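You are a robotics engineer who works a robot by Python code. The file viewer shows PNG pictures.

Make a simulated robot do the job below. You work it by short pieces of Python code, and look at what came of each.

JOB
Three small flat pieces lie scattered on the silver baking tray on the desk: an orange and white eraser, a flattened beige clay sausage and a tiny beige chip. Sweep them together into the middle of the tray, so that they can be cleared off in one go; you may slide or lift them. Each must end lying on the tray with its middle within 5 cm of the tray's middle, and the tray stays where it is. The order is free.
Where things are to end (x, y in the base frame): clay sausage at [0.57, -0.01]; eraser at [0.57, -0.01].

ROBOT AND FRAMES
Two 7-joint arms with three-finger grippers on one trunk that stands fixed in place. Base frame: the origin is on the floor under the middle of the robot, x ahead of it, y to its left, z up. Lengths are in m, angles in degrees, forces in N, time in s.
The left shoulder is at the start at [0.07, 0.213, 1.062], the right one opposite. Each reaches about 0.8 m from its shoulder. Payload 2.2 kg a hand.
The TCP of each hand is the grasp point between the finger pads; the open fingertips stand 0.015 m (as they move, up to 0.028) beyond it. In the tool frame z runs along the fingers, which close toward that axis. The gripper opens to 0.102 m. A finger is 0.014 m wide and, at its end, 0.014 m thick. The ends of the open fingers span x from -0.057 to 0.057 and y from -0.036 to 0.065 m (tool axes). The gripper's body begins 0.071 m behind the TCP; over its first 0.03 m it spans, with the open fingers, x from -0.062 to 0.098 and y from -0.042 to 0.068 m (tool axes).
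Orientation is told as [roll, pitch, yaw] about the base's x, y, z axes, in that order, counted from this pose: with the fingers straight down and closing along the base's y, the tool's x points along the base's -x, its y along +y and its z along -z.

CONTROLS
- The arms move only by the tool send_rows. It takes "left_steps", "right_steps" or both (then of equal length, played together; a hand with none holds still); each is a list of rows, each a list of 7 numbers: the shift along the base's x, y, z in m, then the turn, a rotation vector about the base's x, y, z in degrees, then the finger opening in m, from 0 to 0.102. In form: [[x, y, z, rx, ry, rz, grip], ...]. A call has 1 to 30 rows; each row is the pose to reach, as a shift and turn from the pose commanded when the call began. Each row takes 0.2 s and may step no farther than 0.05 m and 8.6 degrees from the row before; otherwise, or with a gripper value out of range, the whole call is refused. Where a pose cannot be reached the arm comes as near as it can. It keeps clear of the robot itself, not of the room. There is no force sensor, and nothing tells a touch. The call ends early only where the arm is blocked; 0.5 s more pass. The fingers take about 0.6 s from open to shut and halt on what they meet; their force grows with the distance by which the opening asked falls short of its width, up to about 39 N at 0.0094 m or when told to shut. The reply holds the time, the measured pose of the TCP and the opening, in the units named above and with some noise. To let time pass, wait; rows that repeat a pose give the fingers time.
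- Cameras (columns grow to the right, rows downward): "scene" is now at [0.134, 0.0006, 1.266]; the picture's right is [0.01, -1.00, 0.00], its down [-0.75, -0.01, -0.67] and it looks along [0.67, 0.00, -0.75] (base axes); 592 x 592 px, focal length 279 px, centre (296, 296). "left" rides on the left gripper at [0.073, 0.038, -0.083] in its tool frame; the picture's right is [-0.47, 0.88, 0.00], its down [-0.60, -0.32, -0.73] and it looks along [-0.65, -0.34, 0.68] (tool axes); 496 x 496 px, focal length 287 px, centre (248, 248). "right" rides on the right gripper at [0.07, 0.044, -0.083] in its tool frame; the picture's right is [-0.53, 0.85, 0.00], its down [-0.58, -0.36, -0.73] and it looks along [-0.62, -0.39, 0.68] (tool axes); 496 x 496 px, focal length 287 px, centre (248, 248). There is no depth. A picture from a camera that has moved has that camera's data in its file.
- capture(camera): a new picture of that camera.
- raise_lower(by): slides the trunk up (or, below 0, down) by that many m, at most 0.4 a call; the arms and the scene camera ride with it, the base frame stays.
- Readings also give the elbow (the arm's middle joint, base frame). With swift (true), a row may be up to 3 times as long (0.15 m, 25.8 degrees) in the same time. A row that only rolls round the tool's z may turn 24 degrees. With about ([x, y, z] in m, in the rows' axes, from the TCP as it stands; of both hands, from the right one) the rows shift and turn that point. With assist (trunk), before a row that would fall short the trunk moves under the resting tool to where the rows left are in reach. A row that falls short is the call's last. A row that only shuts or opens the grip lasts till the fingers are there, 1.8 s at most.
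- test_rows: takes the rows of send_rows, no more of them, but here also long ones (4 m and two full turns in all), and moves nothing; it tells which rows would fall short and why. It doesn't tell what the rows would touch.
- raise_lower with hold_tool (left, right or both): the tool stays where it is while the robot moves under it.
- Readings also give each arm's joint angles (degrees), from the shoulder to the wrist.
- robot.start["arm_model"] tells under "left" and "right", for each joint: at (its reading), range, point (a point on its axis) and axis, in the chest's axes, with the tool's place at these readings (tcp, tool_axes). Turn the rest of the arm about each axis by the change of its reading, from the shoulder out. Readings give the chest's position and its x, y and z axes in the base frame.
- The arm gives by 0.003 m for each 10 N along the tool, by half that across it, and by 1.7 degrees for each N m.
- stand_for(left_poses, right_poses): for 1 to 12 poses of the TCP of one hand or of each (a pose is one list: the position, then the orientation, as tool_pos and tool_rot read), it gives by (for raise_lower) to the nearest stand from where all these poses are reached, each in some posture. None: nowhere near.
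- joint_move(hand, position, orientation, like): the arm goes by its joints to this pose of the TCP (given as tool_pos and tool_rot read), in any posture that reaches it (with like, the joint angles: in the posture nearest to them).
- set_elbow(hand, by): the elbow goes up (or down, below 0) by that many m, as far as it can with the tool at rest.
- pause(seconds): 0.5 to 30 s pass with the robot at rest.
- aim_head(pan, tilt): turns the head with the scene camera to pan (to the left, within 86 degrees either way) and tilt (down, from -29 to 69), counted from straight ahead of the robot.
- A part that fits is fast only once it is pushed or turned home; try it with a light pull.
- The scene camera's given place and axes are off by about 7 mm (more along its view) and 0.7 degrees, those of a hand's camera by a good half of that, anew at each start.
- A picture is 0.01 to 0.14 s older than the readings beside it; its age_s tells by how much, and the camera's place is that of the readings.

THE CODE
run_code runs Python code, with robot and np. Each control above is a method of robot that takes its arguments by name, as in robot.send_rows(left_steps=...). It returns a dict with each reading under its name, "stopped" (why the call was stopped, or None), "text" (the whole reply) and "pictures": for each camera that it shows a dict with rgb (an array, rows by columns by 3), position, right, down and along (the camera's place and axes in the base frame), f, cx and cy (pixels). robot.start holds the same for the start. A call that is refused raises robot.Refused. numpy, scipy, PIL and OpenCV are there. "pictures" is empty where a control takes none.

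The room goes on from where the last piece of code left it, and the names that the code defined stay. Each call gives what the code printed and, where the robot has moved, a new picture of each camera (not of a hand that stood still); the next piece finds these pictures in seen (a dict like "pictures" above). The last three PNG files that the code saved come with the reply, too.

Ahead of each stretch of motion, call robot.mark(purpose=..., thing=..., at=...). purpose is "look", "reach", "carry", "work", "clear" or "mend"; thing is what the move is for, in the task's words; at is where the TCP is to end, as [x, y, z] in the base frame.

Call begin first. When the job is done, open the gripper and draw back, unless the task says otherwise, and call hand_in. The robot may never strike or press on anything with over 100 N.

Request:
begin()

```text
The code runs in /workdir/runs/start0.
time: 0.0
left_tool_pos: [0.472, 0.2257, 1.0136]
left_tool_rot: [0.0, 0.0, 0.2]
left_gripper_width: 0.1002
left_joint angles: [106.4, 46.6, -81.7, 95.1, 103.7, -108.8, 51.7]
left_elbow: [0.2871, 0.4129, 1.1295]
right_tool_pos: [0.4594, -0.2697, 0.9798]
right_tool_rot: [0.1, 0.1, 0.0]
right_gripper_width: 0.0997
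right_joint angles: [94.1, 54.3, -70.7, 100.5, 96.9, -111.8, 48.0]
right_elbow: [0.2682, -0.4415, 1.0855]
trunk travel left (down, up): [-0.6, 0.34]
chest position: [0.001, -0.0006, 1.0623]
chest axes: [[1.0, 0.0004, 0.0], [-0.0004, 1.0, 0.0], [0.0, 0.0, 1.0]]
head pan, tilt: [0.4, 48.2]
at 0 s; pictures: scene, right, left
```

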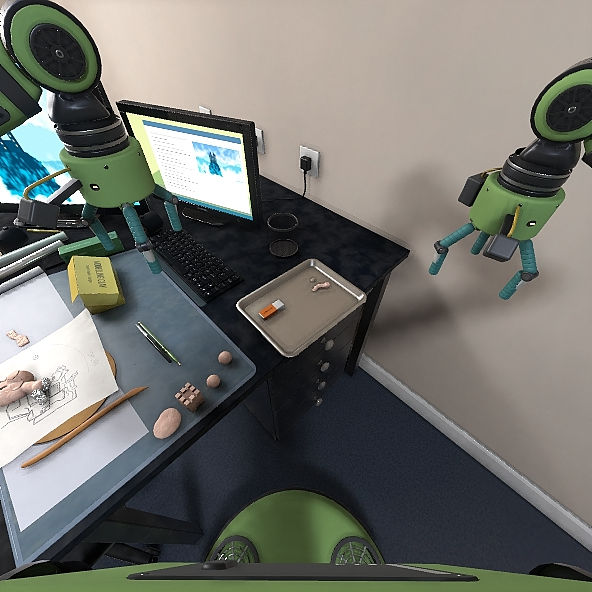

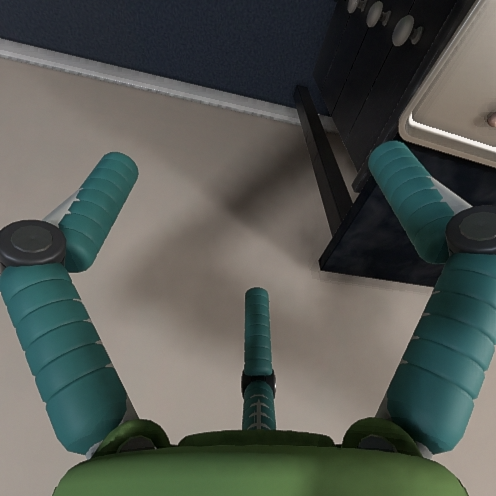

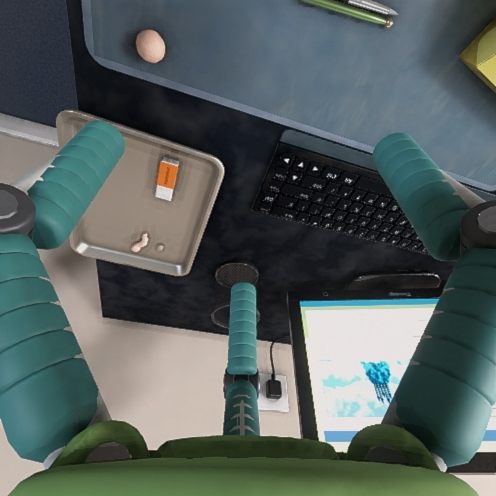

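```python
import PIL.Image as I, cv2
P=robot.start['pictures']
for k,v in P.items():
    print(k,{a:b for a,b in v.items() if a!='rgb'})
def crop(p,box,s,name):
    im=I.fromarray(np.asarray(p['rgb']).astype(np.uint8)).crop(box)
    im=im.resize((im.width*s,im.height*s),I.BICUBIC); im.save(name)
crop(P['scene'],(226,246,376,366),7,'a.png')
crop(P['left'],(50,100,250,290),5,'b.png')
crop(P['right'],(366,0,496,180),5,'c.png')
print(robot.start.keys())
print(robot.start['arm_model'])
```

```text
scene {'position': array([1.340e-01, 6.000e-04, 1.266e+00]), 'right': array([ 0.0074, -1.    ,  0.    ]), 'down': array([-0.7452, -0.0055, -0.6668]), 'along': array([ 0.6668,  0.0049, -0.7452]), 'f': 279.4, 'cx': 296.0, 'cy': 296.0, 'age_s': 0.02}
right {'position': array([ 0.3905, -0.225 ,  1.0622]), 'right': array([ 5.327e-01,  8.463e-01, -4.000e-04]), 'down': array([ 0.5773, -0.3631,  0.7313]), 'along': array([ 0.6188, -0.3899, -0.682 ]), 'f': 287.1, 'cx': 248.0, 'cy': 248.0, 'age_s': 0.025}
left {'position': array([0.3992, 0.2641, 1.096 ]), 'right': array([ 4.634e-01,  8.861e-01, -6.000e-04]), 'down': array([ 0.6052, -0.3161,  0.7306]), 'along': array([ 0.6473, -0.339 , -0.6828]), 'f': 287.1, 'cx': 248.0, 'cy': 248.0, 'age_s': 0.041}
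dict_keys(['stopped', 'text', 'time', 'left_tool_pos', 'left_tool_rot', 'left_gripper_width', 'left_joint angles', 'left_elbow', 'right_tool_pos', 'right_tool_rot', 'right_gripper_width', 'right_joint angles', 'right_elbow', 'trunk travel left (down, up)', 'chest position', 'chest axes', 'head pan, tilt', 'pictures', 'arm_model'])
{'left': {'at': [106.38, 46.65, -81.74, 95.11, 103.67, -108.76, 51.7], 'range': [[-66.0, 170.0], [-23.0, 147.0], [-147.0, 147.0], [2.0, 144.0], [-164.0, 164.0], [-115.0, 115.0], [-172.0, 172.0]], 'point': [[0.07, 0.1462, 0.0], [0.07, 0.2133, 0.0], [0.1296, 0.2791, 0.0175], [0.2873, 0.4131, 0.0682], [0.3603, 0.3661, 0.1033], [0.4717, 0.2257, 0.1643], [0.4717, 0.2257, 0.1093]], 'axis': [[0.0, -1.0, 0.0], [-0.2821, 0.0, 0.9594], [-0.6586, -0.7271, -0.1936], [0.3794, -0.0986, -0.92], [-0.5886, 0.7414, -0.3222], [-0.7833, -0.6216, 0.0005], [0.0, 0.0007, 1.0]], 'slides': [False, False, False, False, False, False, False], 'tcp': [0.4717, 0.2255, -0.0492], 'tool_axes': [[-1.0, -0.0023, 0.0], [-0.0023, 1.0, -0.0007], [0.0, -0.0007, -1.0]]}, 'right': {'at': [94.08, 54.27, -70.66, 100.55, 96.88, -111.76, 47.99], 'range': [[-66.0, 170.0], [-23.0, 147.0], [-147.0, 147.0], [2.0, 144.0], [-164.0, 164.0], [-115.0, 115.0], [-172.0, 172.0]], 'point': [[0.07, -0.1462, 0.0], [0.07, -0.2133, 0.0], [0.1227, -0.2867, 0.0038], [0.267, -0.4423, 0.0236], [0.3427, -0.4008, 0.0598], [0.4603, -0.2701, 0.13], [0.4603, -0.2701, 0.075]], 'axis': [[0.0, -1.0, 0.0], [0.0712, 0.0, -0.9975], [0.5825, -0.8118, 0.0415], [-0.3353, -0.1934, 0.9221], [0.6213, 0.6903, 0.3707], [0.7433, -0.669, 0.0], [0.0, 0.0, -1.0]], 'slides': [False, False, False, False, False, False, False], 'tcp': [0.4603, -0.2701, -0.0835], 'tool_axes': [[-1.0, -0.0004, 0.0], [-0.0004, 1.0, 0.0], [0.0, 0.0, -1.0]]}}
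at 0 s; pictures: a.png, b.png, c.png
```

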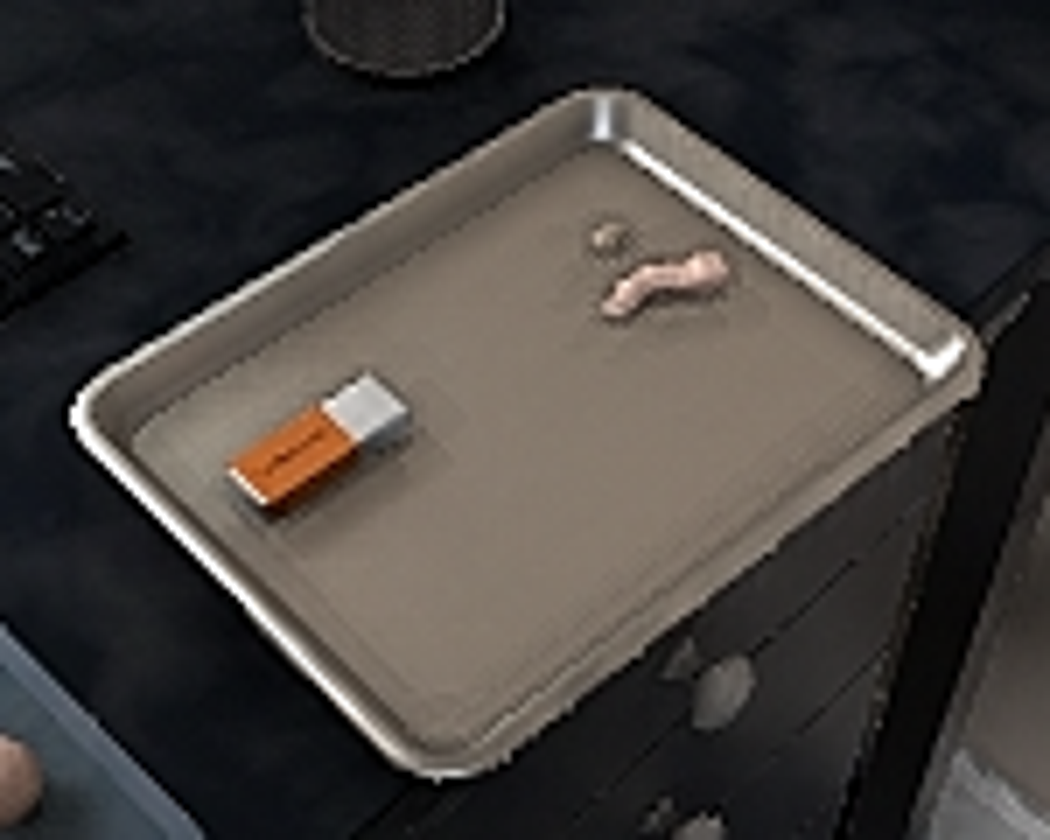

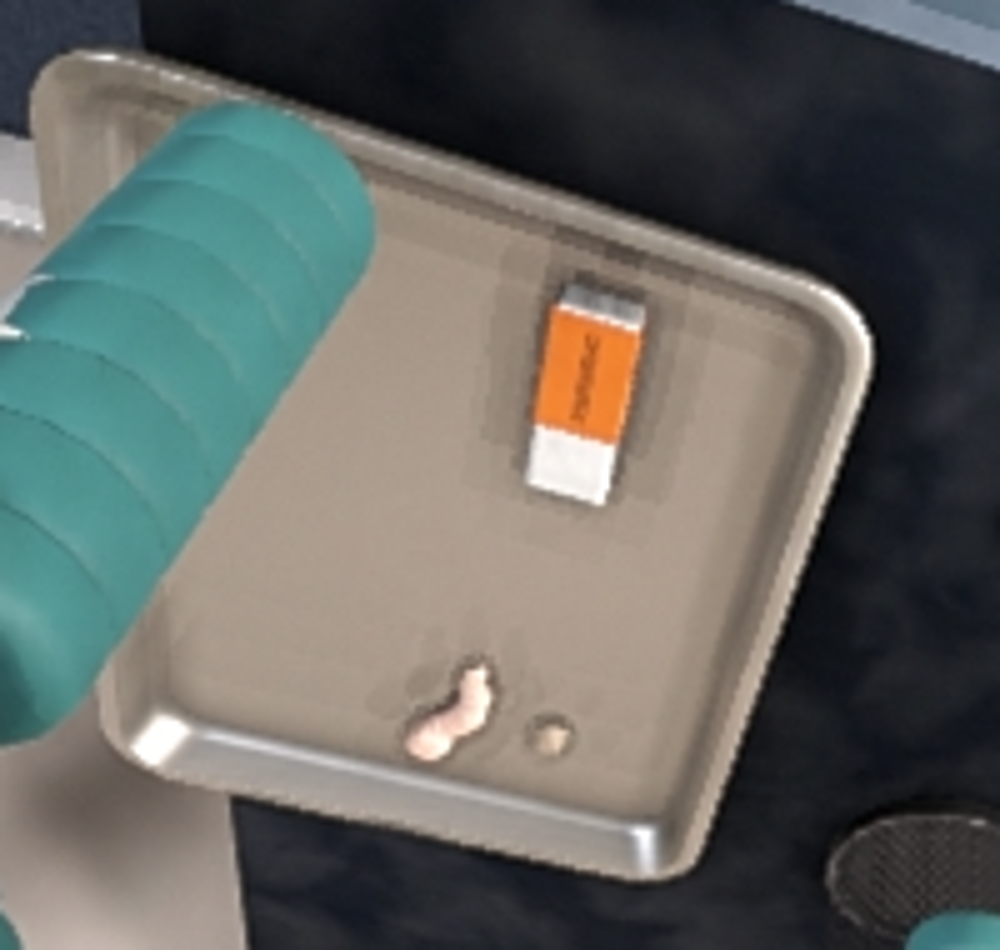

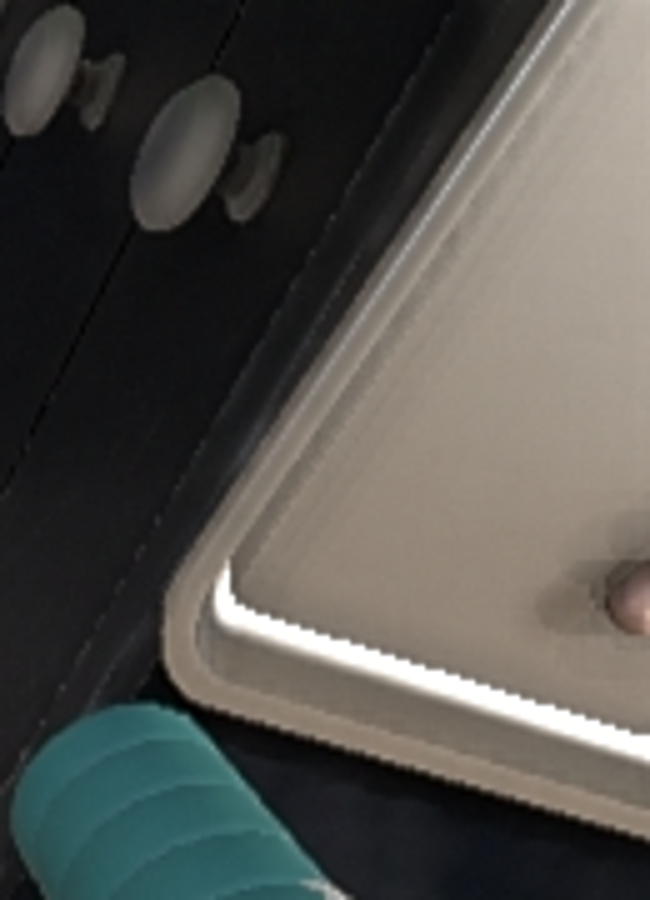

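```python
def ray(p,u,v):
    d=np.array(p['along'])+np.array(p['right'])*(u-p['cx'])/p['f']+np.array(p['down'])*(v-p['cy'])/p['f']
    return np.array(p['position']),d/np.linalg.norm(d)
def tri(*obs):
    A=np.zeros((3,3));b=np.zeros(3);R=[]
    for p,u,v in obs:
        o,d=ray(p,u,v);M=np.eye(3)-np.outer(d,d);A+=M;b+=M@o;R.append((o,M))
    x=np.linalg.solve(A,b)
    return x.round(4),[round(float(np.linalg.norm(M@(x-o))),4) for o,M in R]
def onz(p,u,v,z):
    o,d=ray(p,u,v);return o+d*(z-o[2])/d[2]
def proj(p,X):
    d=np.array(X)-p['position'];z=d@p['along']
    return np.array([p['cx']+p['f']*(d@p['right'])/z,p['cy']+p['f']*(d@p['down'])/z])
S=lambda x,y:(P['scene'],226+x/7,246+y/7)
L=lambda x,y:(P['left'],50+x/5,100+y/5)
Rr=lambda x,y:(P['right'],366+x/5,y/5)
print('chip',tri(S(608,238),L(550,737)))
print('saus big',tri(S(708,268),L(428,742),Rr(637,597)), tri(S(708,268),L(428,742)))
print('saus small',tri(S(612,308),L(478,672)))
print('er1',tri(S(368,374),L(606,505)))
print('er2',tri(S(408,409),L(527,484)))
print('er3',tri(S(265,506),L(558,303)))
print('er4',tri(S(227,468),L(643,325)))
print('er5',tri(S(318,404),L(616,443)))
print('er6',tri(S(358,443),L(533,424)))
print('tray far left',tri(S(607,88),L(685,872)))
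print('tray far right',tri(S(985,365),L(115,750),Rr(170,680)))
print('tray near left',tri(S(70,415),L(858,305)))
print('tray near right',tri(S(440,778),L(45,65)))
print('floor far left',tri(S(603,145),L(650,822)))
print('floor far right',tri(S(925,378),L(185,712),Rr(237,595)))
```

```text
chip (array([ 0.6496, -0.0396,  0.7542]), [0.0012, 0.0012])
saus big (array([ 0.632 , -0.076 ,  0.7581]), [0.0024, 0.0013, 0.0033]) (array([ 0.6293, -0.0749,  0.7587]), [0.0007, 0.0007])
saus small (array([ 0.6139, -0.0399,  0.7542]), [0.0012, 0.0012])
er1 (array([0.5758, 0.0455, 0.7606]), [0.0007, 0.0007])
er2 (array([0.5587, 0.0311, 0.7622]), [0.0006, 0.0006])
er3 (array([0.5184, 0.076 , 0.761 ]), [0.0006, 0.0006])
er4 (array([0.5348, 0.0902, 0.7593]), [0.0002, 0.0002])
er5 (array([0.5602, 0.0618, 0.7618]), [0.0001, 0.0001])
er6 (array([0.5431, 0.047 , 0.7632]), [0.0007, 0.0007])
tray far left (array([ 0.731 , -0.0417,  0.7568]), [0.001, 0.001])
tray far right (array([ 0.5832, -0.1657,  0.7675]), [0.0065, 0.0044, 0.0108])
tray near left (array([0.5543, 0.1445, 0.7626]), [0.0002, 0.0002])
tray near right (array([0.417 , 0.0166, 0.7668]), [0.0009, 0.0009])
floor far left (array([ 0.7049, -0.0397,  0.751 ]), [0.0017, 0.0017])
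floor far right (array([ 0.5872, -0.147 ,  0.7521]), [0.0043, 0.0023, 0.0065])
at 0 s; pictures: none, as the robot has not moved
```

```python
crop(P['scene'],(410,130,592,320),5,'a.png')
crop(P['scene'],(10,130,200,290),5,'b.png')
crop(P['right'],(0,130,496,460),2,'c.png')
from scipy.spatial.transform import Rotation as Ro
for h in ('left','right'):
    m=robot.start['arm_model'][h];p=np.array(m['point'])
    print(h,np.linalg.norm(p[3]-p[1]),np.linalg.norm(p[5]-p[3]),np.linalg.norm(np.array(m['tcp'])-p[5]))
for pos in ([0.67,-0.05,0.78],[0.65,-0.04,0.78],[0.64,-0.08,0.78],[0.62,-0.06,0.78],[0.57,-0.01,0.78],[0.547,0.06,0.78],[0.53,0.09,0.78]):
    for pit in (0,-10,-15,-20):
        r=[]
        for h in ('left','right'):
            try:
                o=robot.stand_for(**{h+'_poses':[pos+[0,pit,0]]}); r.append(o['text'][:90])
            except Exception as e: r.append(str(e))
        print(pos,pit,r)
```

```text
left 0.30296958593231765 0.27992379320093536 0.21350009367679443
right 0.3029966336446661 0.2798904964445917 0.21350000000000002
[0.67, -0.05, 0.78] 0 ['by: None', 'by: None']
[0.67, -0.05, 0.78] -10 ['by: None', 'by: None']
[0.67, -0.05, 0.78] -15 ['by: None', 'by: None']
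[0.67, -0.05, 0.78] -20 ['by: None', 'by: -0.1']
[0.65, -0.04, 0.78] 0 ['by: None', 'by: None']
[0.65, -0.04, 0.78] -10 ['by: None', 'by: None']
[0.65, -0.04, 0.78] -15 ['by: None', 'by: -0.1']
[0.65, -0.04, 0.78] -20 ['by: None', 'by: -0.1']
[0.64, -0.08, 0.78] 0 ['by: None', 'by: None']
[0.64, -0.08, 0.78] -10 ['by: None', 'by: -0.1']
[0.64, -0.08, 0.78] -15 ['by: None', 'by: -0.1']
[0.64, -0.08, 0.78] -20 ['by: None', 'by: -0.1']
[0.62, -0.06, 0.78] 0 ['by: None', 'by: None']
[0.62, -0.06, 0.78] -10 ['by: None', 'by: 0.0']
[0.62, -0.06, 0.78] -15 ['by: None', 'by: -0.1']
[0.62, -0.06, 0.78] -20 ['by: -0.1', 'by: -0.1']
[0.57, -0.01, 0.78] 0 ['by: 0.0', 'by: 0.0']
[0.57, -0.01, 0.78] -10 ['by: 0.0', 'by: 0.0']
[0.57, -0.01, 0.78] -15 ['by: -0.1', 'by: -0.1']
[0.57, -0.01, 0.78] -20 ['by: -0.1', 'by: -0.1']
[0.547, 0.06, 0.78] 0 ['by: 0.0', 'by: -0.1']
[0.547, 0.06, 0.78] -10 ['by: 0.0', 'by: 0.0']
[0.547, 0.06, 0.78] -15 ['by: 0.0', 'by: -0.1']
[0.547, 0.06, 0.78] -20 ['by: 0.0', 'by: -0.1']
[0.53, 0.09, 0.78] 0 ['by: 0.0', 'by: -0.1']
[0.53, 0.09, 0.78] -10 ['by: 0.0', 'by: 0.0']
[0.53, 0.09, 0.78] -15 ['by: 0.0', 'by: -0.1']
[0.53, 0.09, 0.78] -20 ['by: 0.0', 'by: -0.1']
at 0 s; pictures: scene, a.png, b.png, c.png
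```

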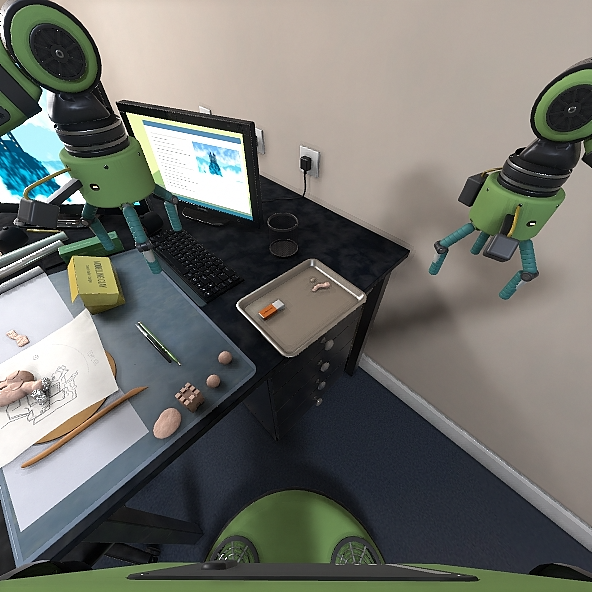

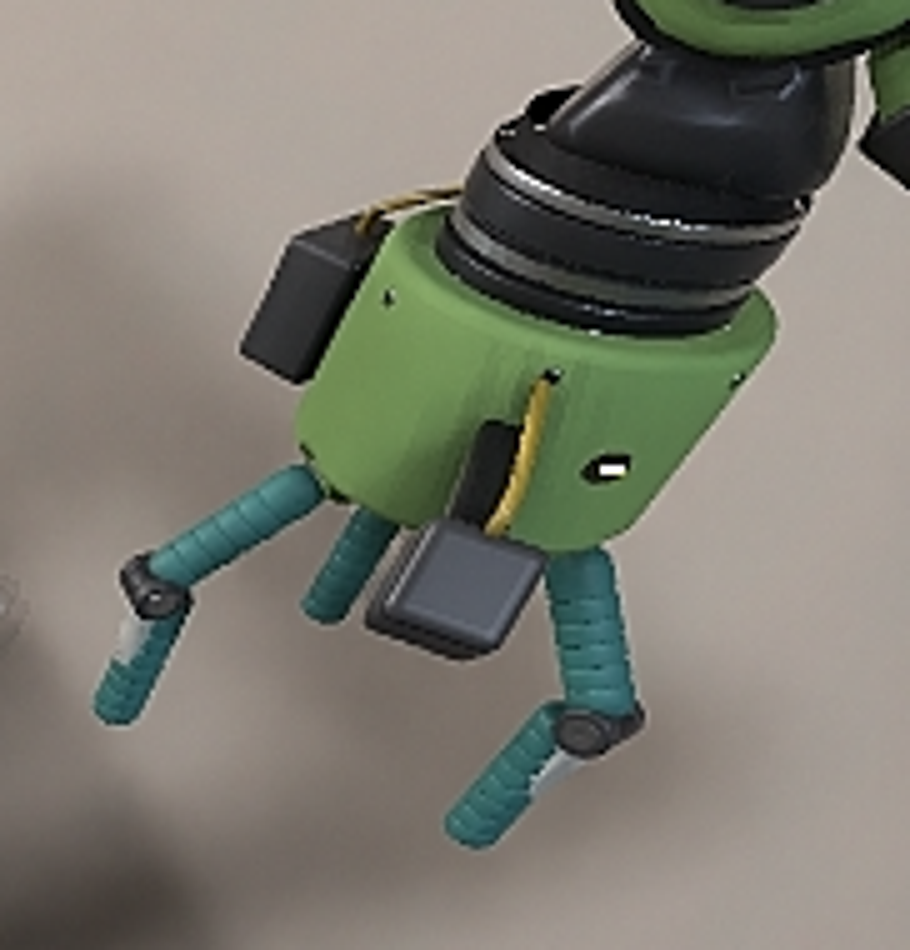

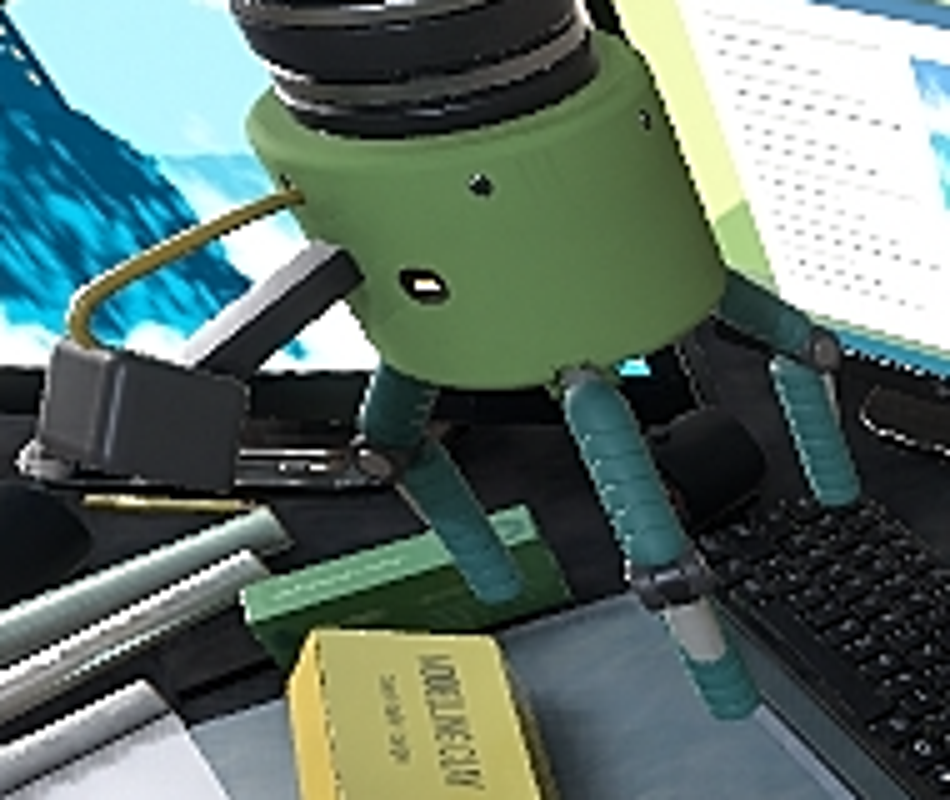

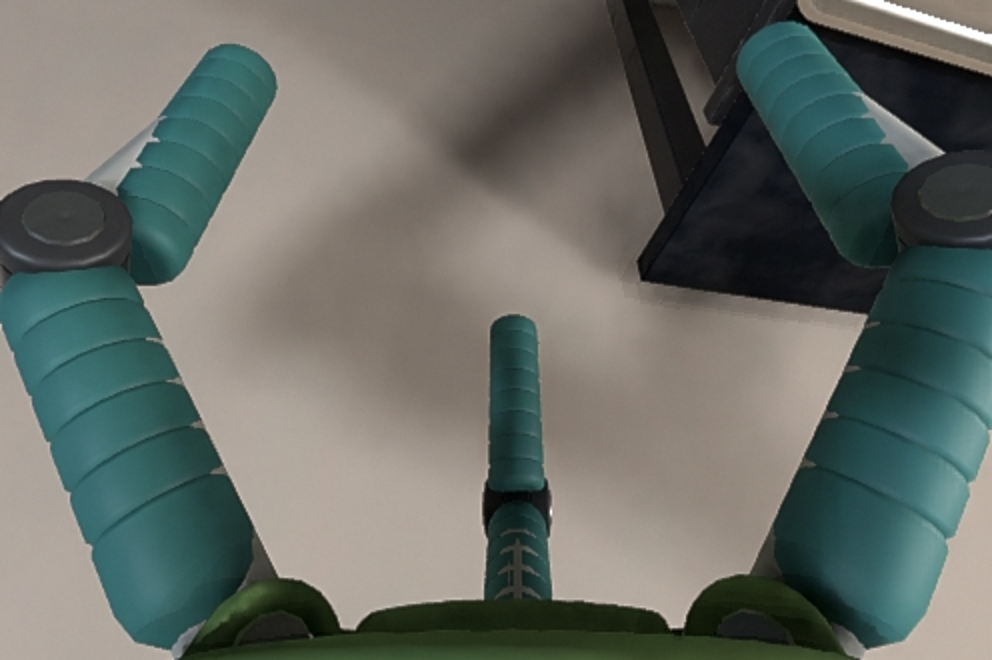

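```python
def Rm(rpy): return Ro.from_euler('xyz',rpy,degrees=True)
def lean(yaw,ang,toward):
    # wrist leans toward base azimuth 'toward'
    t=np.radians(toward);ax=np.array([-np.sin(t),np.cos(t),0])
    return Ro.from_rotvec(ax*np.radians(ang))*Ro.from_euler('z',yaw,degrees=True)
rs=[robot.capture(camera='right') for i in range(6)]
print(rs[0]['text'])
try:
    print(np.array([r['right_tool_pos']+r['right_tool_rot'] for r in rs]))
except Exception as e: print(e)
cp=np.array(robot.start['right_tool_pos']);cR=Rm([0,0,0])
def row(p,R,g): return list(map(float,np.r_[np.array(p)-cp,(R*cR.inv()).as_rotvec(degrees=True),g]))
for p,R in [([0.625,-0.056,0.78],lean(-4,0,196)),([0.625,-0.056,0.78],lean(-4,3,196)),([0.625,-0.056,0.78],lean(-4,5,196)),([0.625,-0.056,0.78],lean(-4,7,196)),
            ([0.662,-0.043,0.78],lean(15,14,170)),([0.662,-0.043,0.78],lean(15,17,170)),([0.662,-0.043,0.78],lean(15,20,170)),([0.65,-0.04,0.78],lean(0,10,196))]:
    print(p,R.as_euler('xyz',degrees=True).round(1),robot.test_rows(right_steps=[row(p,R,0.04)])['text'])
```

```text
taken
'right_tool_pos'
[0.625, -0.056, 0.78] [ 0.  0. -4.] every row is in reach
[0.625, -0.056, 0.78] [ 1.  -2.8 -4. ] every row is in reach
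[0.625, -0.056, 0.78] [ 1.7 -4.7 -4.1] every row is in reach
[0.625, -0.056, 0.78] [ 2.4 -6.6 -4.1] every row is in reach
[0.662, -0.043, 0.78] [ -6.  -12.7  15.7] every row is in reach
[0.662, -0.043, 0.78] [ -7.4 -15.4  16. ] every row is in reach
[0.662, -0.043, 0.78] [ -8.7 -18.1  16.4] every row is in reach
[0.65, -0.04, 0.78] [ 2.8 -9.6 -0.2] every row is in reach
at 0 s; pictures: scene
```

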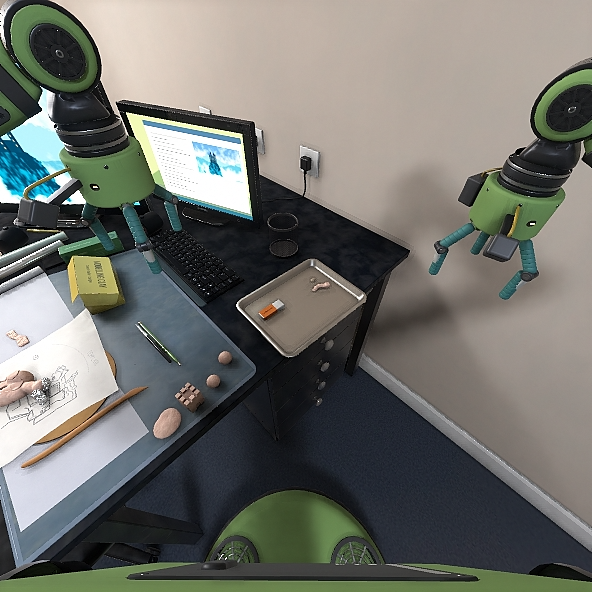

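```python
from scipy.spatial.transform import Slerp
from scipy.interpolate import PchipInterpolator
cg=0.1
hist=[]
def plan(wps,step=0.04,astep=7,nmin=2,hold=0):
    # wps: list of (pos,Rot,grip); smooth path through them, eased in and out
    pts=[np.r_[np.zeros(6),cg]]+[np.array(row(*w)) for w in wps]
    pts=np.array(pts)
    d=np.maximum.reduce([np.linalg.norm(np.diff(pts[:,:3],axis=0),axis=1)/step,np.linalg.norm(np.diff(pts[:,3:6],axis=0),axis=1)/astep,np.full(len(pts)-1,1e-3)])
    s=np.r_[0,np.cumsum(d)]
    f=PchipInterpolator(s,pts,axis=0)
    n=max(nmin,int(np.ceil(s[-1]*1.25)))
    t=np.arange(1,n+1)/n; e=0.5*t+0.5*(3*t**2-2*t**3)
    rows=f(e*s[-1]); rows[:,6]=np.clip(rows[:,6],0,0.102)
    rows=[list(map(float,r)) for r in rows]
    return rows+[rows[-1]]*hold
def send(rows):
    global cp,cR,cg
    r=robot.send_rows(right_steps=rows)
    l=np.array(rows[-1])
    cp=cp+l[:3];cR=Ro.from_rotvec(l[3:6],degrees=True)*cR;cg=l[6]
    print('stopped',r['stopped'],'t',r['time'],'cmd',cp.round(4),cR.as_euler('xyz',degrees=True).round(1),'meas',r['right_tool_pos'],r['right_tool_rot'],'w',r['right_gripper_width'],'chest',r['chest position'],r['right_joint angles'])
    hist.append(r)
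    return r
def go(wps,**k): return send(plan(wps,**k))
Rs=lean(-4,4,196)
robot.mark(purpose='reach',thing='clay sausage',at=[0.623,-0.057,0.78])
r=go([([0.56,-0.12,0.92],lean(-3,3,196),0.055),([0.605,-0.065,0.86],Rs,0.04)])
print(r['text'])
```

```text
stopped None t 2.5 cmd [ 0.605 -0.065  0.86 ] [ 1.4 -3.8 -4. ] meas [0.6043, -0.0659, 0.8582] [1.2, -3.6, -3.9] w 0.0379 chest [-0.0009, 0.0003, 1.0624] [89.6, 10.8, -86.7, 55.0, 85.8, -89.1, 48.1]
time: 2.5
left_tool_pos: [0.472, 0.2253, 1.0138]
left_tool_rot: [0.0, 0.0, 0.1]
left_gripper_width: 0.1002
left_joint angles: [106.5, 46.6, -81.7, 95.1, 103.7, -108.9, 51.7]
left_elbow: [0.2897, 0.4123, 1.1292]
right_tool_pos: [0.6043, -0.0659, 0.8582]
right_tool_rot: [1.2, -3.6, -3.9]
right_gripper_width: 0.0379
right_joint angles: [89.6, 10.8, -86.7, 55.0, 85.8, -89.1, 48.1]
right_elbow: [0.3693, -0.2416, 1.0622]
right joints allow a turn about the tool's z of: [120.0, -220.0]
trunk travel left (down, up): [-0.6, 0.34]
chest position: [-0.0009, 0.0003, 1.0624]
chest axes: [[1.0, 0.0, 0.0], [0.0, 1.0, 0.0003], [0.0, -0.0003, 1.0]]
head pan, tilt: [0.4, 48.2]
at 2 s; pictures: scene, right
```

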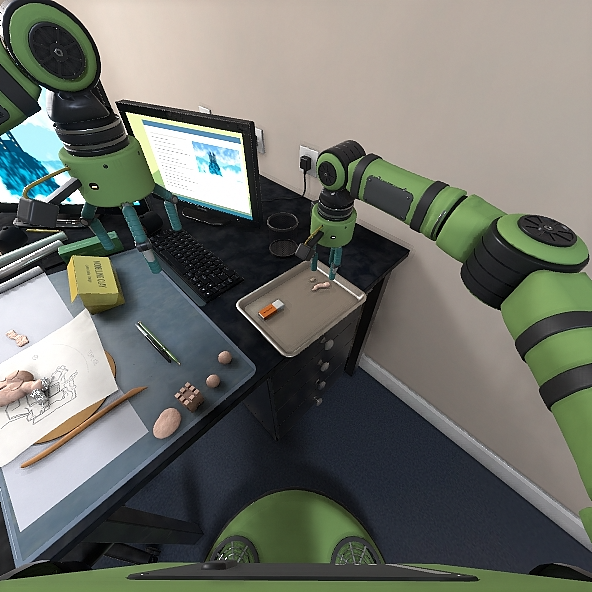

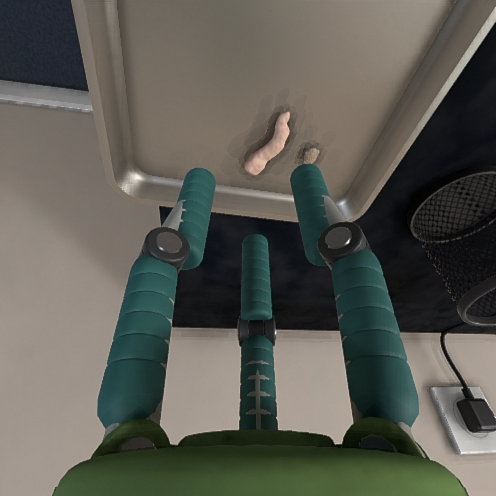

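```python
H1=dict(seen); r1=r
print({a:b for a,b in H1['right'].items() if a!='rgb'})
crop(H1['right'],(220,90,340,200),8,'a.png')
crop(H1['right'],(160,150,350,290),6,'b.png')
crop(H1['scene'],(280,220,360,310),10,'c.png')
```

```text
{'position': array([ 0.5342, -0.0184,  0.9375]), 'right': array([0.5887, 0.8067, 0.052 ]), 'down': array([ 0.5007, -0.4144,  0.76  ]), 'along': array([ 0.6346, -0.4214, -0.6478]), 'f': 287.1, 'cx': 248.0, 'cy': 248.0, 'age_s': 0.036}
at 2 s; pictures: a.png, b.png, c.png
```

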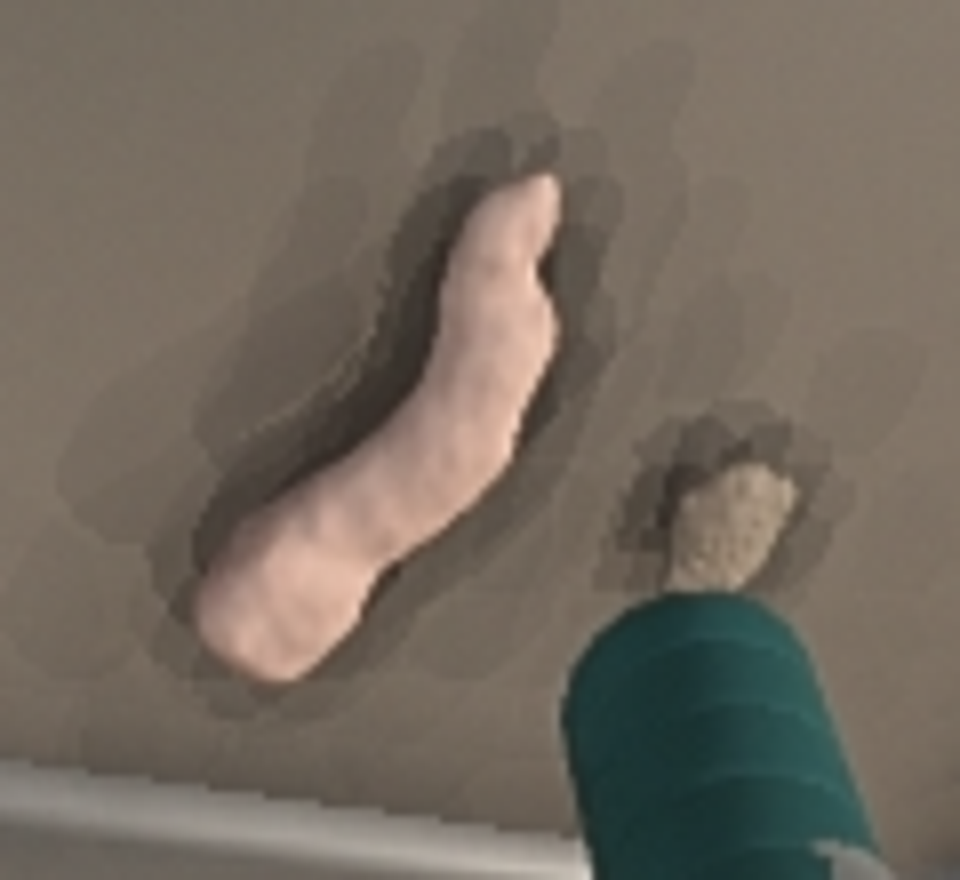

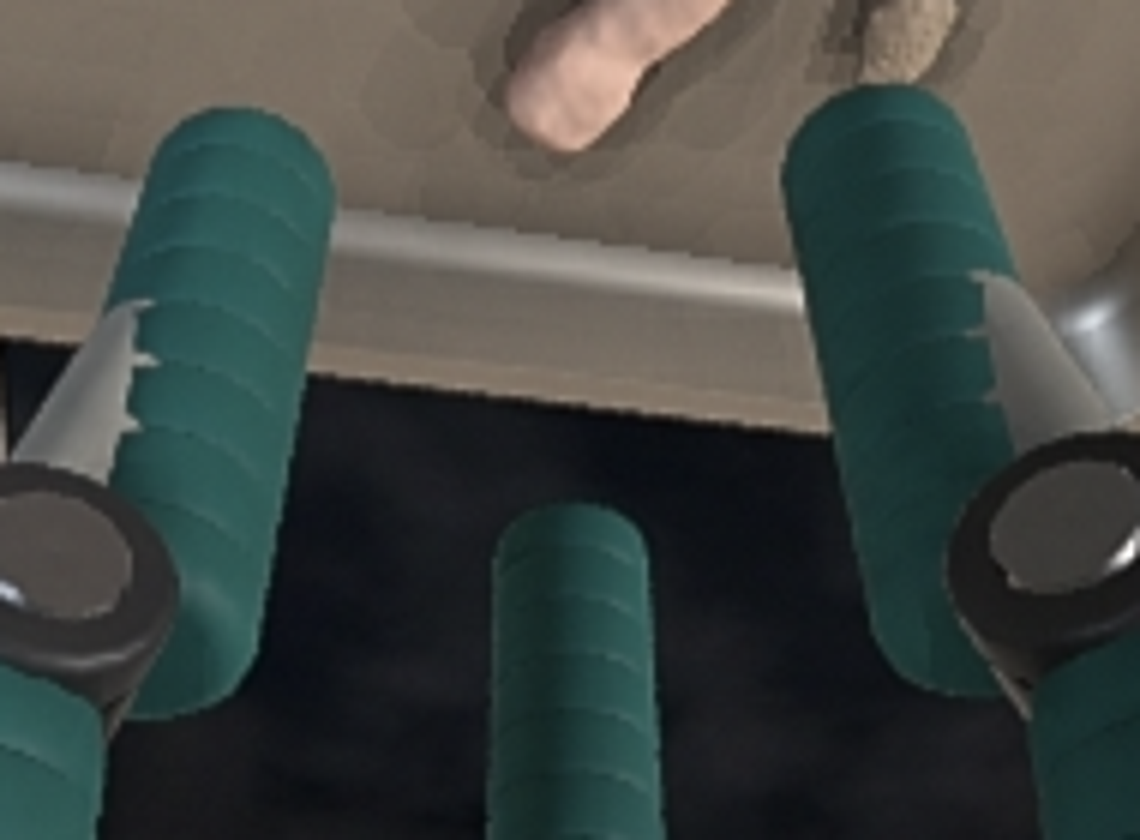

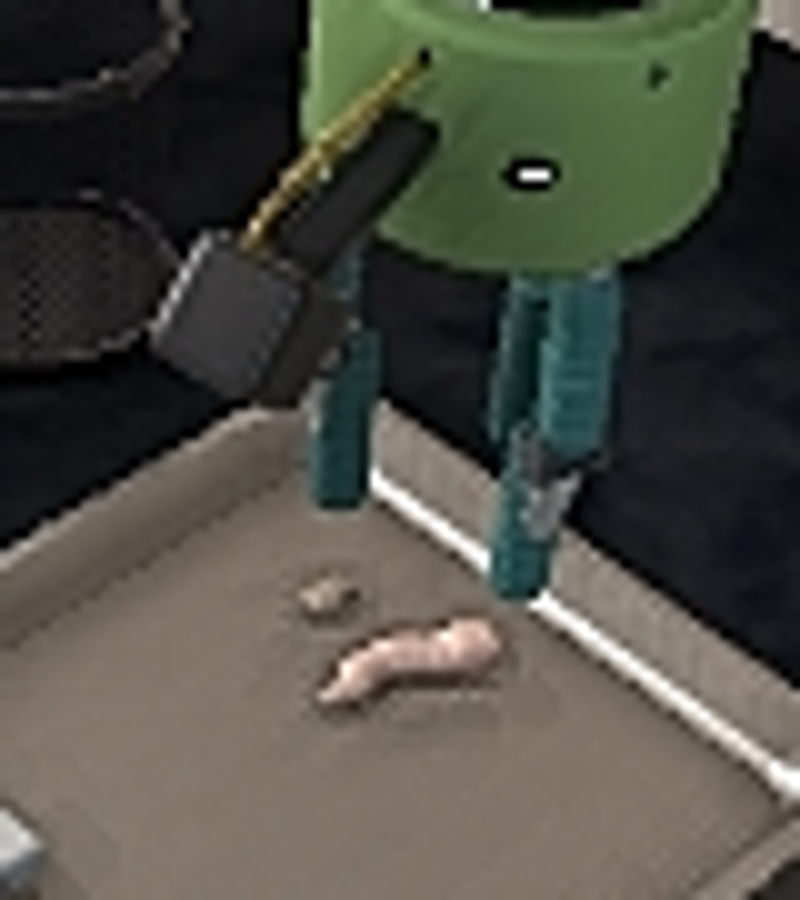

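```python
A1=lambda x,y:(H1['right'],220+x/8,90+y/8)
print('big',tri(A1(285,595),L(428,742),Rr(637,597),S(708,268)), tri(A1(285,595),Rr(637,597)))
print('tip',tri(A1(545,185),L(480,665),S(605,314)))
print('chip',tri(A1(728,528),L(550,737),S(608,238)))
for n,q in dict(tip=(545,180),a=(495,260),b=(495,350),c=(450,460),d=(350,525),e=(285,595),end=(235,655),chip=(728,528),c1=(785,475),c2=(685,590),c3=(680,505),c4=(765,555)).items():
    print(n,onz(*A1(*q),0.756).round(4))
# finger silhouettes
def fingermask(p):
    hsv=cv2.cvtColor(np.asarray(p['rgb']).astype(np.uint8),cv2.COLOR_RGB2HSV).astype(float)
    rgb=np.asarray(p['rgb']).astype(float)
    return ((rgb[...,1]-rgb[...,0])>14)&(hsv[...,0]>72)&(hsv[...,0]<98)
m0=fingermask(P['right']);m1=fingermask(H1['right'])
I.fromarray((np.hstack([m0,m1])*255).astype(np.uint8)).save('a.png')
def camtool(r,p):
    Rt=(Rm(r['right_tool_rot']).as_matrix()@np.diag([-1,1,-1]))
    return Rt.T@(p['position']-np.array(r['right_tool_pos'])),Rt.T@np.c_[p['right'],p['down'],p['along']]
print(camtool(robot.start,P['right']));print(camtool(r1,H1['right']))
```

```text
big (array([ 0.6339, -0.076 ,  0.7578]), [0.0041, 0.003, 0.0019, 0.0035]) (array([ 0.6372, -0.0757,  0.7583]), [0.001, 0.001])
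tip (array([ 0.618 , -0.0394,  0.7505]), [0.0058, 0.0032, 0.0042])
chip (array([ 0.6542, -0.041 ,  0.753 ]), [0.0054, 0.0023, 0.0039])
tip [ 0.6215 -0.0389  0.756 ]
a [ 0.6246 -0.0454  0.756 ]
b [ 0.6312 -0.0494  0.756 ]
c [ 0.6375 -0.0577  0.756 ]
d [ 0.6374 -0.0682  0.756 ]
e [ 0.6397 -0.0768  0.756 ]
end [ 0.6421 -0.0842  0.756 ]
chip [ 0.6586 -0.0414  0.756 ]
c1 [ 0.657 -0.035  0.756]
c2 [ 0.662  -0.0475  0.756 ]
c3 [ 0.6539 -0.0438  0.756 ]
c4 [ 0.6633 -0.04    0.756 ]
(array([ 0.06904371,  0.04484354, -0.08220148]), array([[-0.53269989, -0.57602276, -0.61998937],
       [ 0.84629964, -0.36182133, -0.39108783],
       [ 0.00094734, -0.73293908,  0.68023741]]))
(array([ 0.06804472,  0.04436646, -0.08282683]), array([[-5.34683201e-01, -5.74405503e-01, -6.19810493e-01],
       [ 8.45073883e-01, -3.64111024e-01, -3.91588888e-01],
       [-7.65673128e-04, -7.33150278e-01,  6.80024305e-01]]))
at 2 s; pictures: a.png
```

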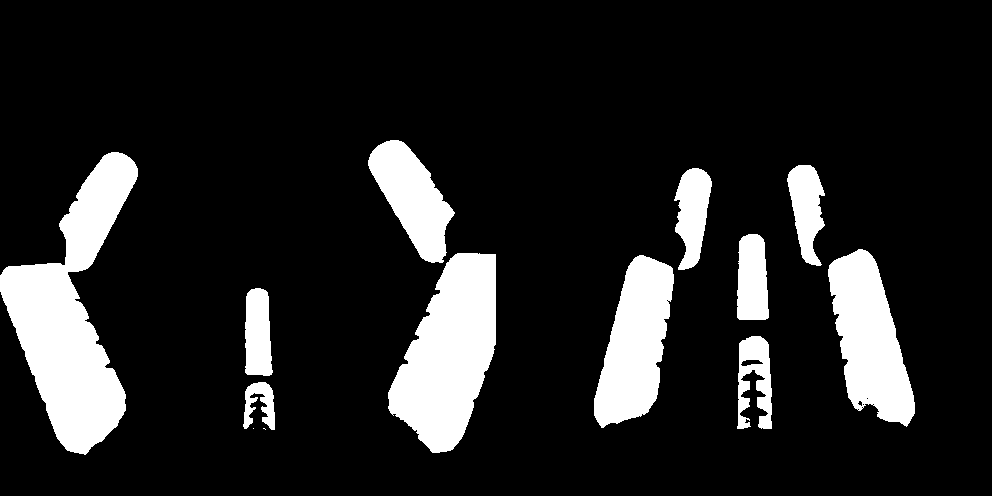

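```python
from scipy.optimize import least_squares
c0=np.array([0.0695,0.0443,-0.0827]); C0=Ro.from_matrix(camtool(r1,H1['right'])[1]).as_matrix()
def tip_pts(p,boxes):
    rgb=np.asarray(p['rgb']).astype(np.float32)
    g=cv2.resize(rgb[...,1]-rgb[...,0],None,fx=4,fy=4,interpolation=cv2.INTER_LINEAR)
    out=[]
    for (x0,y0,x1,y1) in boxes:
        sub=g[y0*4:y1*4,x0*4:x1*4]
        hi=np.percentile(sub[sub>14],30);lo=np.median(sub[sub<5])
        m=(sub>(hi+lo)/2).astype(np.uint8)
        c=max(cv2.findContours(m,cv2.RETR_EXTERNAL,cv2.CHAIN_APPROX_NONE)[0],key=len)[:,0,:]
        k=(c[:,0]>0)&(c[:,1]>0)&(c[:,0]<m.shape[1]-1)&(c[:,1]<m.shape[0]-1)
        out.append(((c[k][::6]+0.5)/4+[x0,y0]))
    return out
T0=tip_pts(P['right'],[(75,140,150,186),(355,130,440,172),(235,278,280,360)])
T1=tip_pts(H1['right'],[(170,160,225,198),(280,158,335,192),(232,225,280,305)])
ANG=np.radians([-30,90,210])
def sd(uv,cam,C,ctr,zt,a,b):
    d=np.c_[(uv-248)/287.1,np.ones(len(uv))]@C.T; d/=np.linalg.norm(d,axis=1)[:,None]
    t=np.linspace(0.06,0.2,500)
    X=cam+d[:,None,:]*t[None,:,None]
    q=np.stack([np.linalg.norm(X[...,:2]-ctr,axis=-1)-(a-b),X[...,2]-(zt-b)],-1)
    s=np.linalg.norm(np.maximum(q,0),axis=-1)+np.minimum(q.max(-1),0)-b
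    return s.min(1)
def res(x):
    cam=c0+x[:3];C=Ro.from_rotvec(x[3:6]).as_matrix()@C0
    out=[]
    for T,rr,zt in ((T0,x[6],x[7]),(T1,x[8],x[9])):
        for uv,an in zip(T,ANG):
            out.append(sd(uv,cam,C,rr*np.array([np.cos(an),np.sin(an)]),zt,x[10],x[11])/0.0003)
    out.append(x[:3]/0.003);out.append(x[3:6]/0.006)
    out.append([(x[6]-0.057)/0.0003,(x[7]-0.0157)/0.0005])
    return np.concatenate(out)
x0=np.r_[np.zeros(6),0.057,0.0157,0.026,0.027,0.007,0.003]
s=least_squares(res,x0,x_scale=0.001,loss='soft_l1',diff_step=None)
print(s.x.round(4),np.degrees(s.x[3:6]),np.sqrt(np.mean(s.fun**2)))
print(np.sqrt(np.diag(np.linalg.inv(s.jac.T@s.jac))).round(5))
xf=s.x
```

```text
[ 0.002  -0.0009  0.0015  0.0019  0.0104  0.0064  0.0568  0.0156  0.0265
  0.0283  0.0068  0.0035] [0.10629453 0.59429748 0.36632926] 0.6195357899932187
[4.70e-04 3.80e-04 9.30e-04 2.25e-03 2.23e-03 1.21e-03 3.10e-04 5.00e-04
 1.50e-04 5.30e-04 4.00e-05 7.90e-04]
at 2 s; pictures: none, as the robot has not moved
```

```python
Cn=C0.copy()
def corr(p,x=None):
    x=xf if x is None else x
    Cb=np.c_[p['right'],p['down'],p['along']]
    Rt=Ro.from_matrix(Cb@Cn.T).as_matrix()
    C=Rt@Ro.from_rotvec(x[3:6]).as_matrix()@Cn
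    q=dict(p);q['position']=np.array(p['position'])+Rt@x[:3];q['right'],q['down'],q['along']=C.T
    return q
def ortho(p,z,xr=(0.53,0.71),yr=(-0.13,0.05),res=0.0002):
    xs=np.arange(xr[1],xr[0],-res);ys=np.arange(yr[1],yr[0],-res)
    X=np.stack(np.broadcast_arrays(xs[:,None],ys[None,:],z),-1)-p['position']
    zz=X@p['along'];u=p['cx']+p['f']*(X@p['right'])/zz-0.5;v=p['cy']+p['f']*(X@p['down'])/zz-0.5
    im=cv2.remap(np.asarray(p['rgb']).astype(np.uint8),u.astype(np.float32),v.astype(np.float32),cv2.INTER_CUBIC)
    im=np.ascontiguousarray(im)
    px=lambda x,y:(int(round((yr[1]-y)/res)),int(round((xr[1]-x)/res)))
    for x in np.arange(np.ceil(xr[0]*50)/50,xr[1],0.02):
        for y in np.arange(np.ceil(yr[0]*50)/50,yr[1],0.02):
            cv2.drawMarker(im,px(x,y),(255,255,0),cv2.MARKER_CROSS,7,1)
        cv2.putText(im,'%.2f'%x,(2,px(x,0)[1]+4),0,0.45,(255,255,255),1)
    for y in np.arange(np.ceil(yr[0]*50)/50,yr[1],0.02): cv2.putText(im,'%.2f'%y,(px(0,y)[0]-20,14),0,0.45,(255,255,255),1)
    return im,px
h1=corr(H1['right']);h0=corr(P['right'])
print('big',tri((h1,220+285/8,90+595/8),(h0,366+637/5,597/5)))
im,px=ortho(h1,0.756)
def fing(p,R,w):
    Rt=R.as_matrix()@np.diag([-1,1,-1]);rr=w/2+0.0072
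    return [np.array(p)+Rt@np.array([rr*np.cos(a),rr*np.sin(a),0.028]) for a in ANG]
for f in fing([0.630,-0.060,0.781],Rs,0.034): cv2.circle(im,px(*f[:2]),35,(0,255,255),1);print(f)
I.fromarray(im).save('a.png')
```

```text
big (array([ 0.6344, -0.078 ,  0.7526]), [0.0013, 0.0013])
[ 0.61018251 -0.07005421  0.75140575]
[ 0.63354624 -0.03532614  0.75364557]
[ 0.6519038  -0.07300454  0.7541533 ]
at 2 s; pictures: a.png
```

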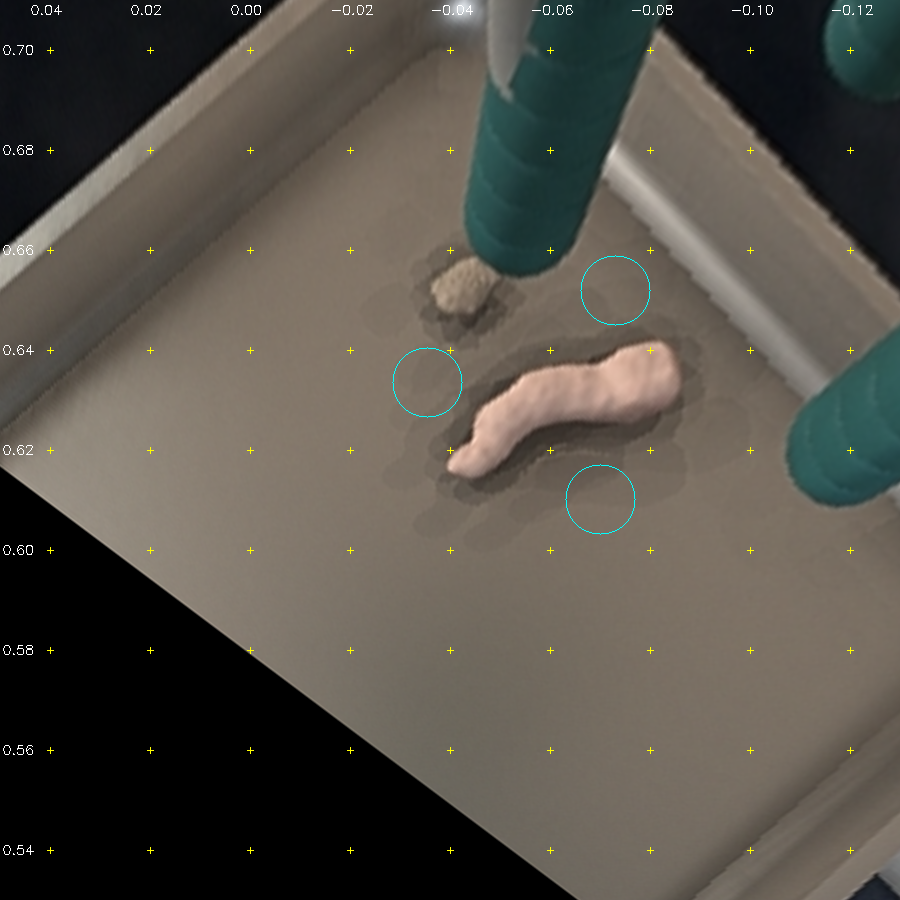

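```python
robot.mark(purpose='reach',thing='clay sausage',at=[0.63,-0.062,0.781])
r2=go([([0.629,-0.0615,0.803],Rs,0.035)],step=0.025)
```

```text
stopped None t 3.9 cmd [ 0.629  -0.0615  0.803 ] [ 1.4 -3.8 -4. ] meas [0.6306, -0.0621, 0.803] [1.2, -3.6, -4.0] w 0.0325 chest [-0.001, 0.0004, 1.0623] [84.2, 2.9, -87.1, 37.5, 83.1, -83.4, 38.7]
at 4 s; pictures: scene, right
```

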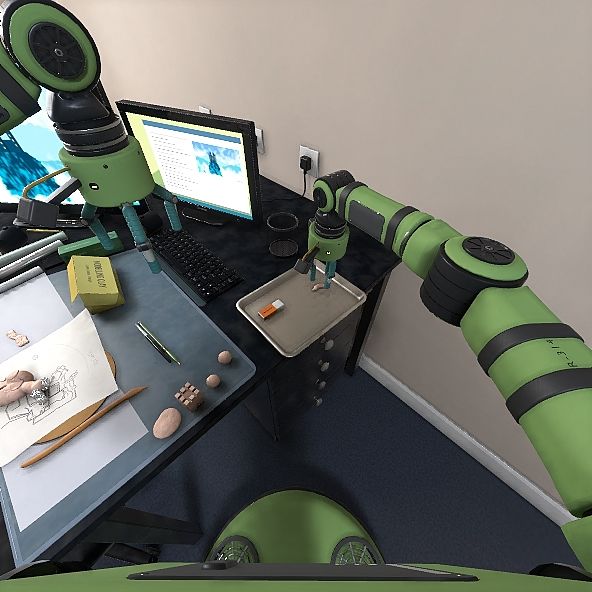

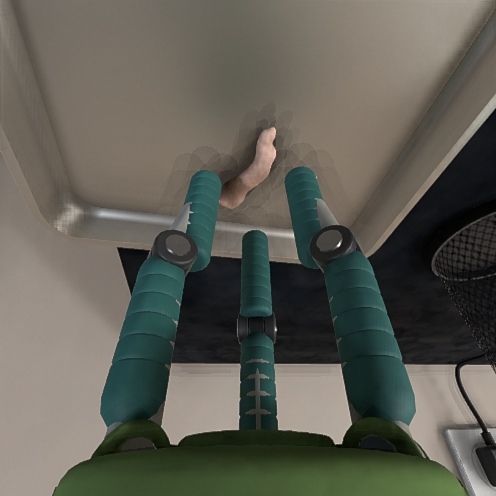

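```python
H2=dict(seen);h2=corr(H2['right'])
print(camtool(r2,H2['right'])[0])
crop(H2['right'],(190,100,330,230),7,'a.png')
ims=[]
for z in (0.750,0.754,0.758):
    a,px=ortho(h1,z,(0.60,0.66),(-0.10,-0.025),0.00015);b,_=ortho(h2,z,(0.60,0.66),(-0.10,-0.025),0.00015)
    ga=cv2.cvtColor(a,cv2.COLOR_RGB2GRAY);gb=cv2.cvtColor(b,cv2.COLOR_RGB2GRAY)
    ims.append(np.hstack([a,b,np.dstack([ga,gb,gb])]))
I.fromarray(np.vstack(ims)).save('b.png')
```

```text
[ 0.06871007  0.04328125 -0.08198945]
at 4 s; pictures: a.png, b.png
```

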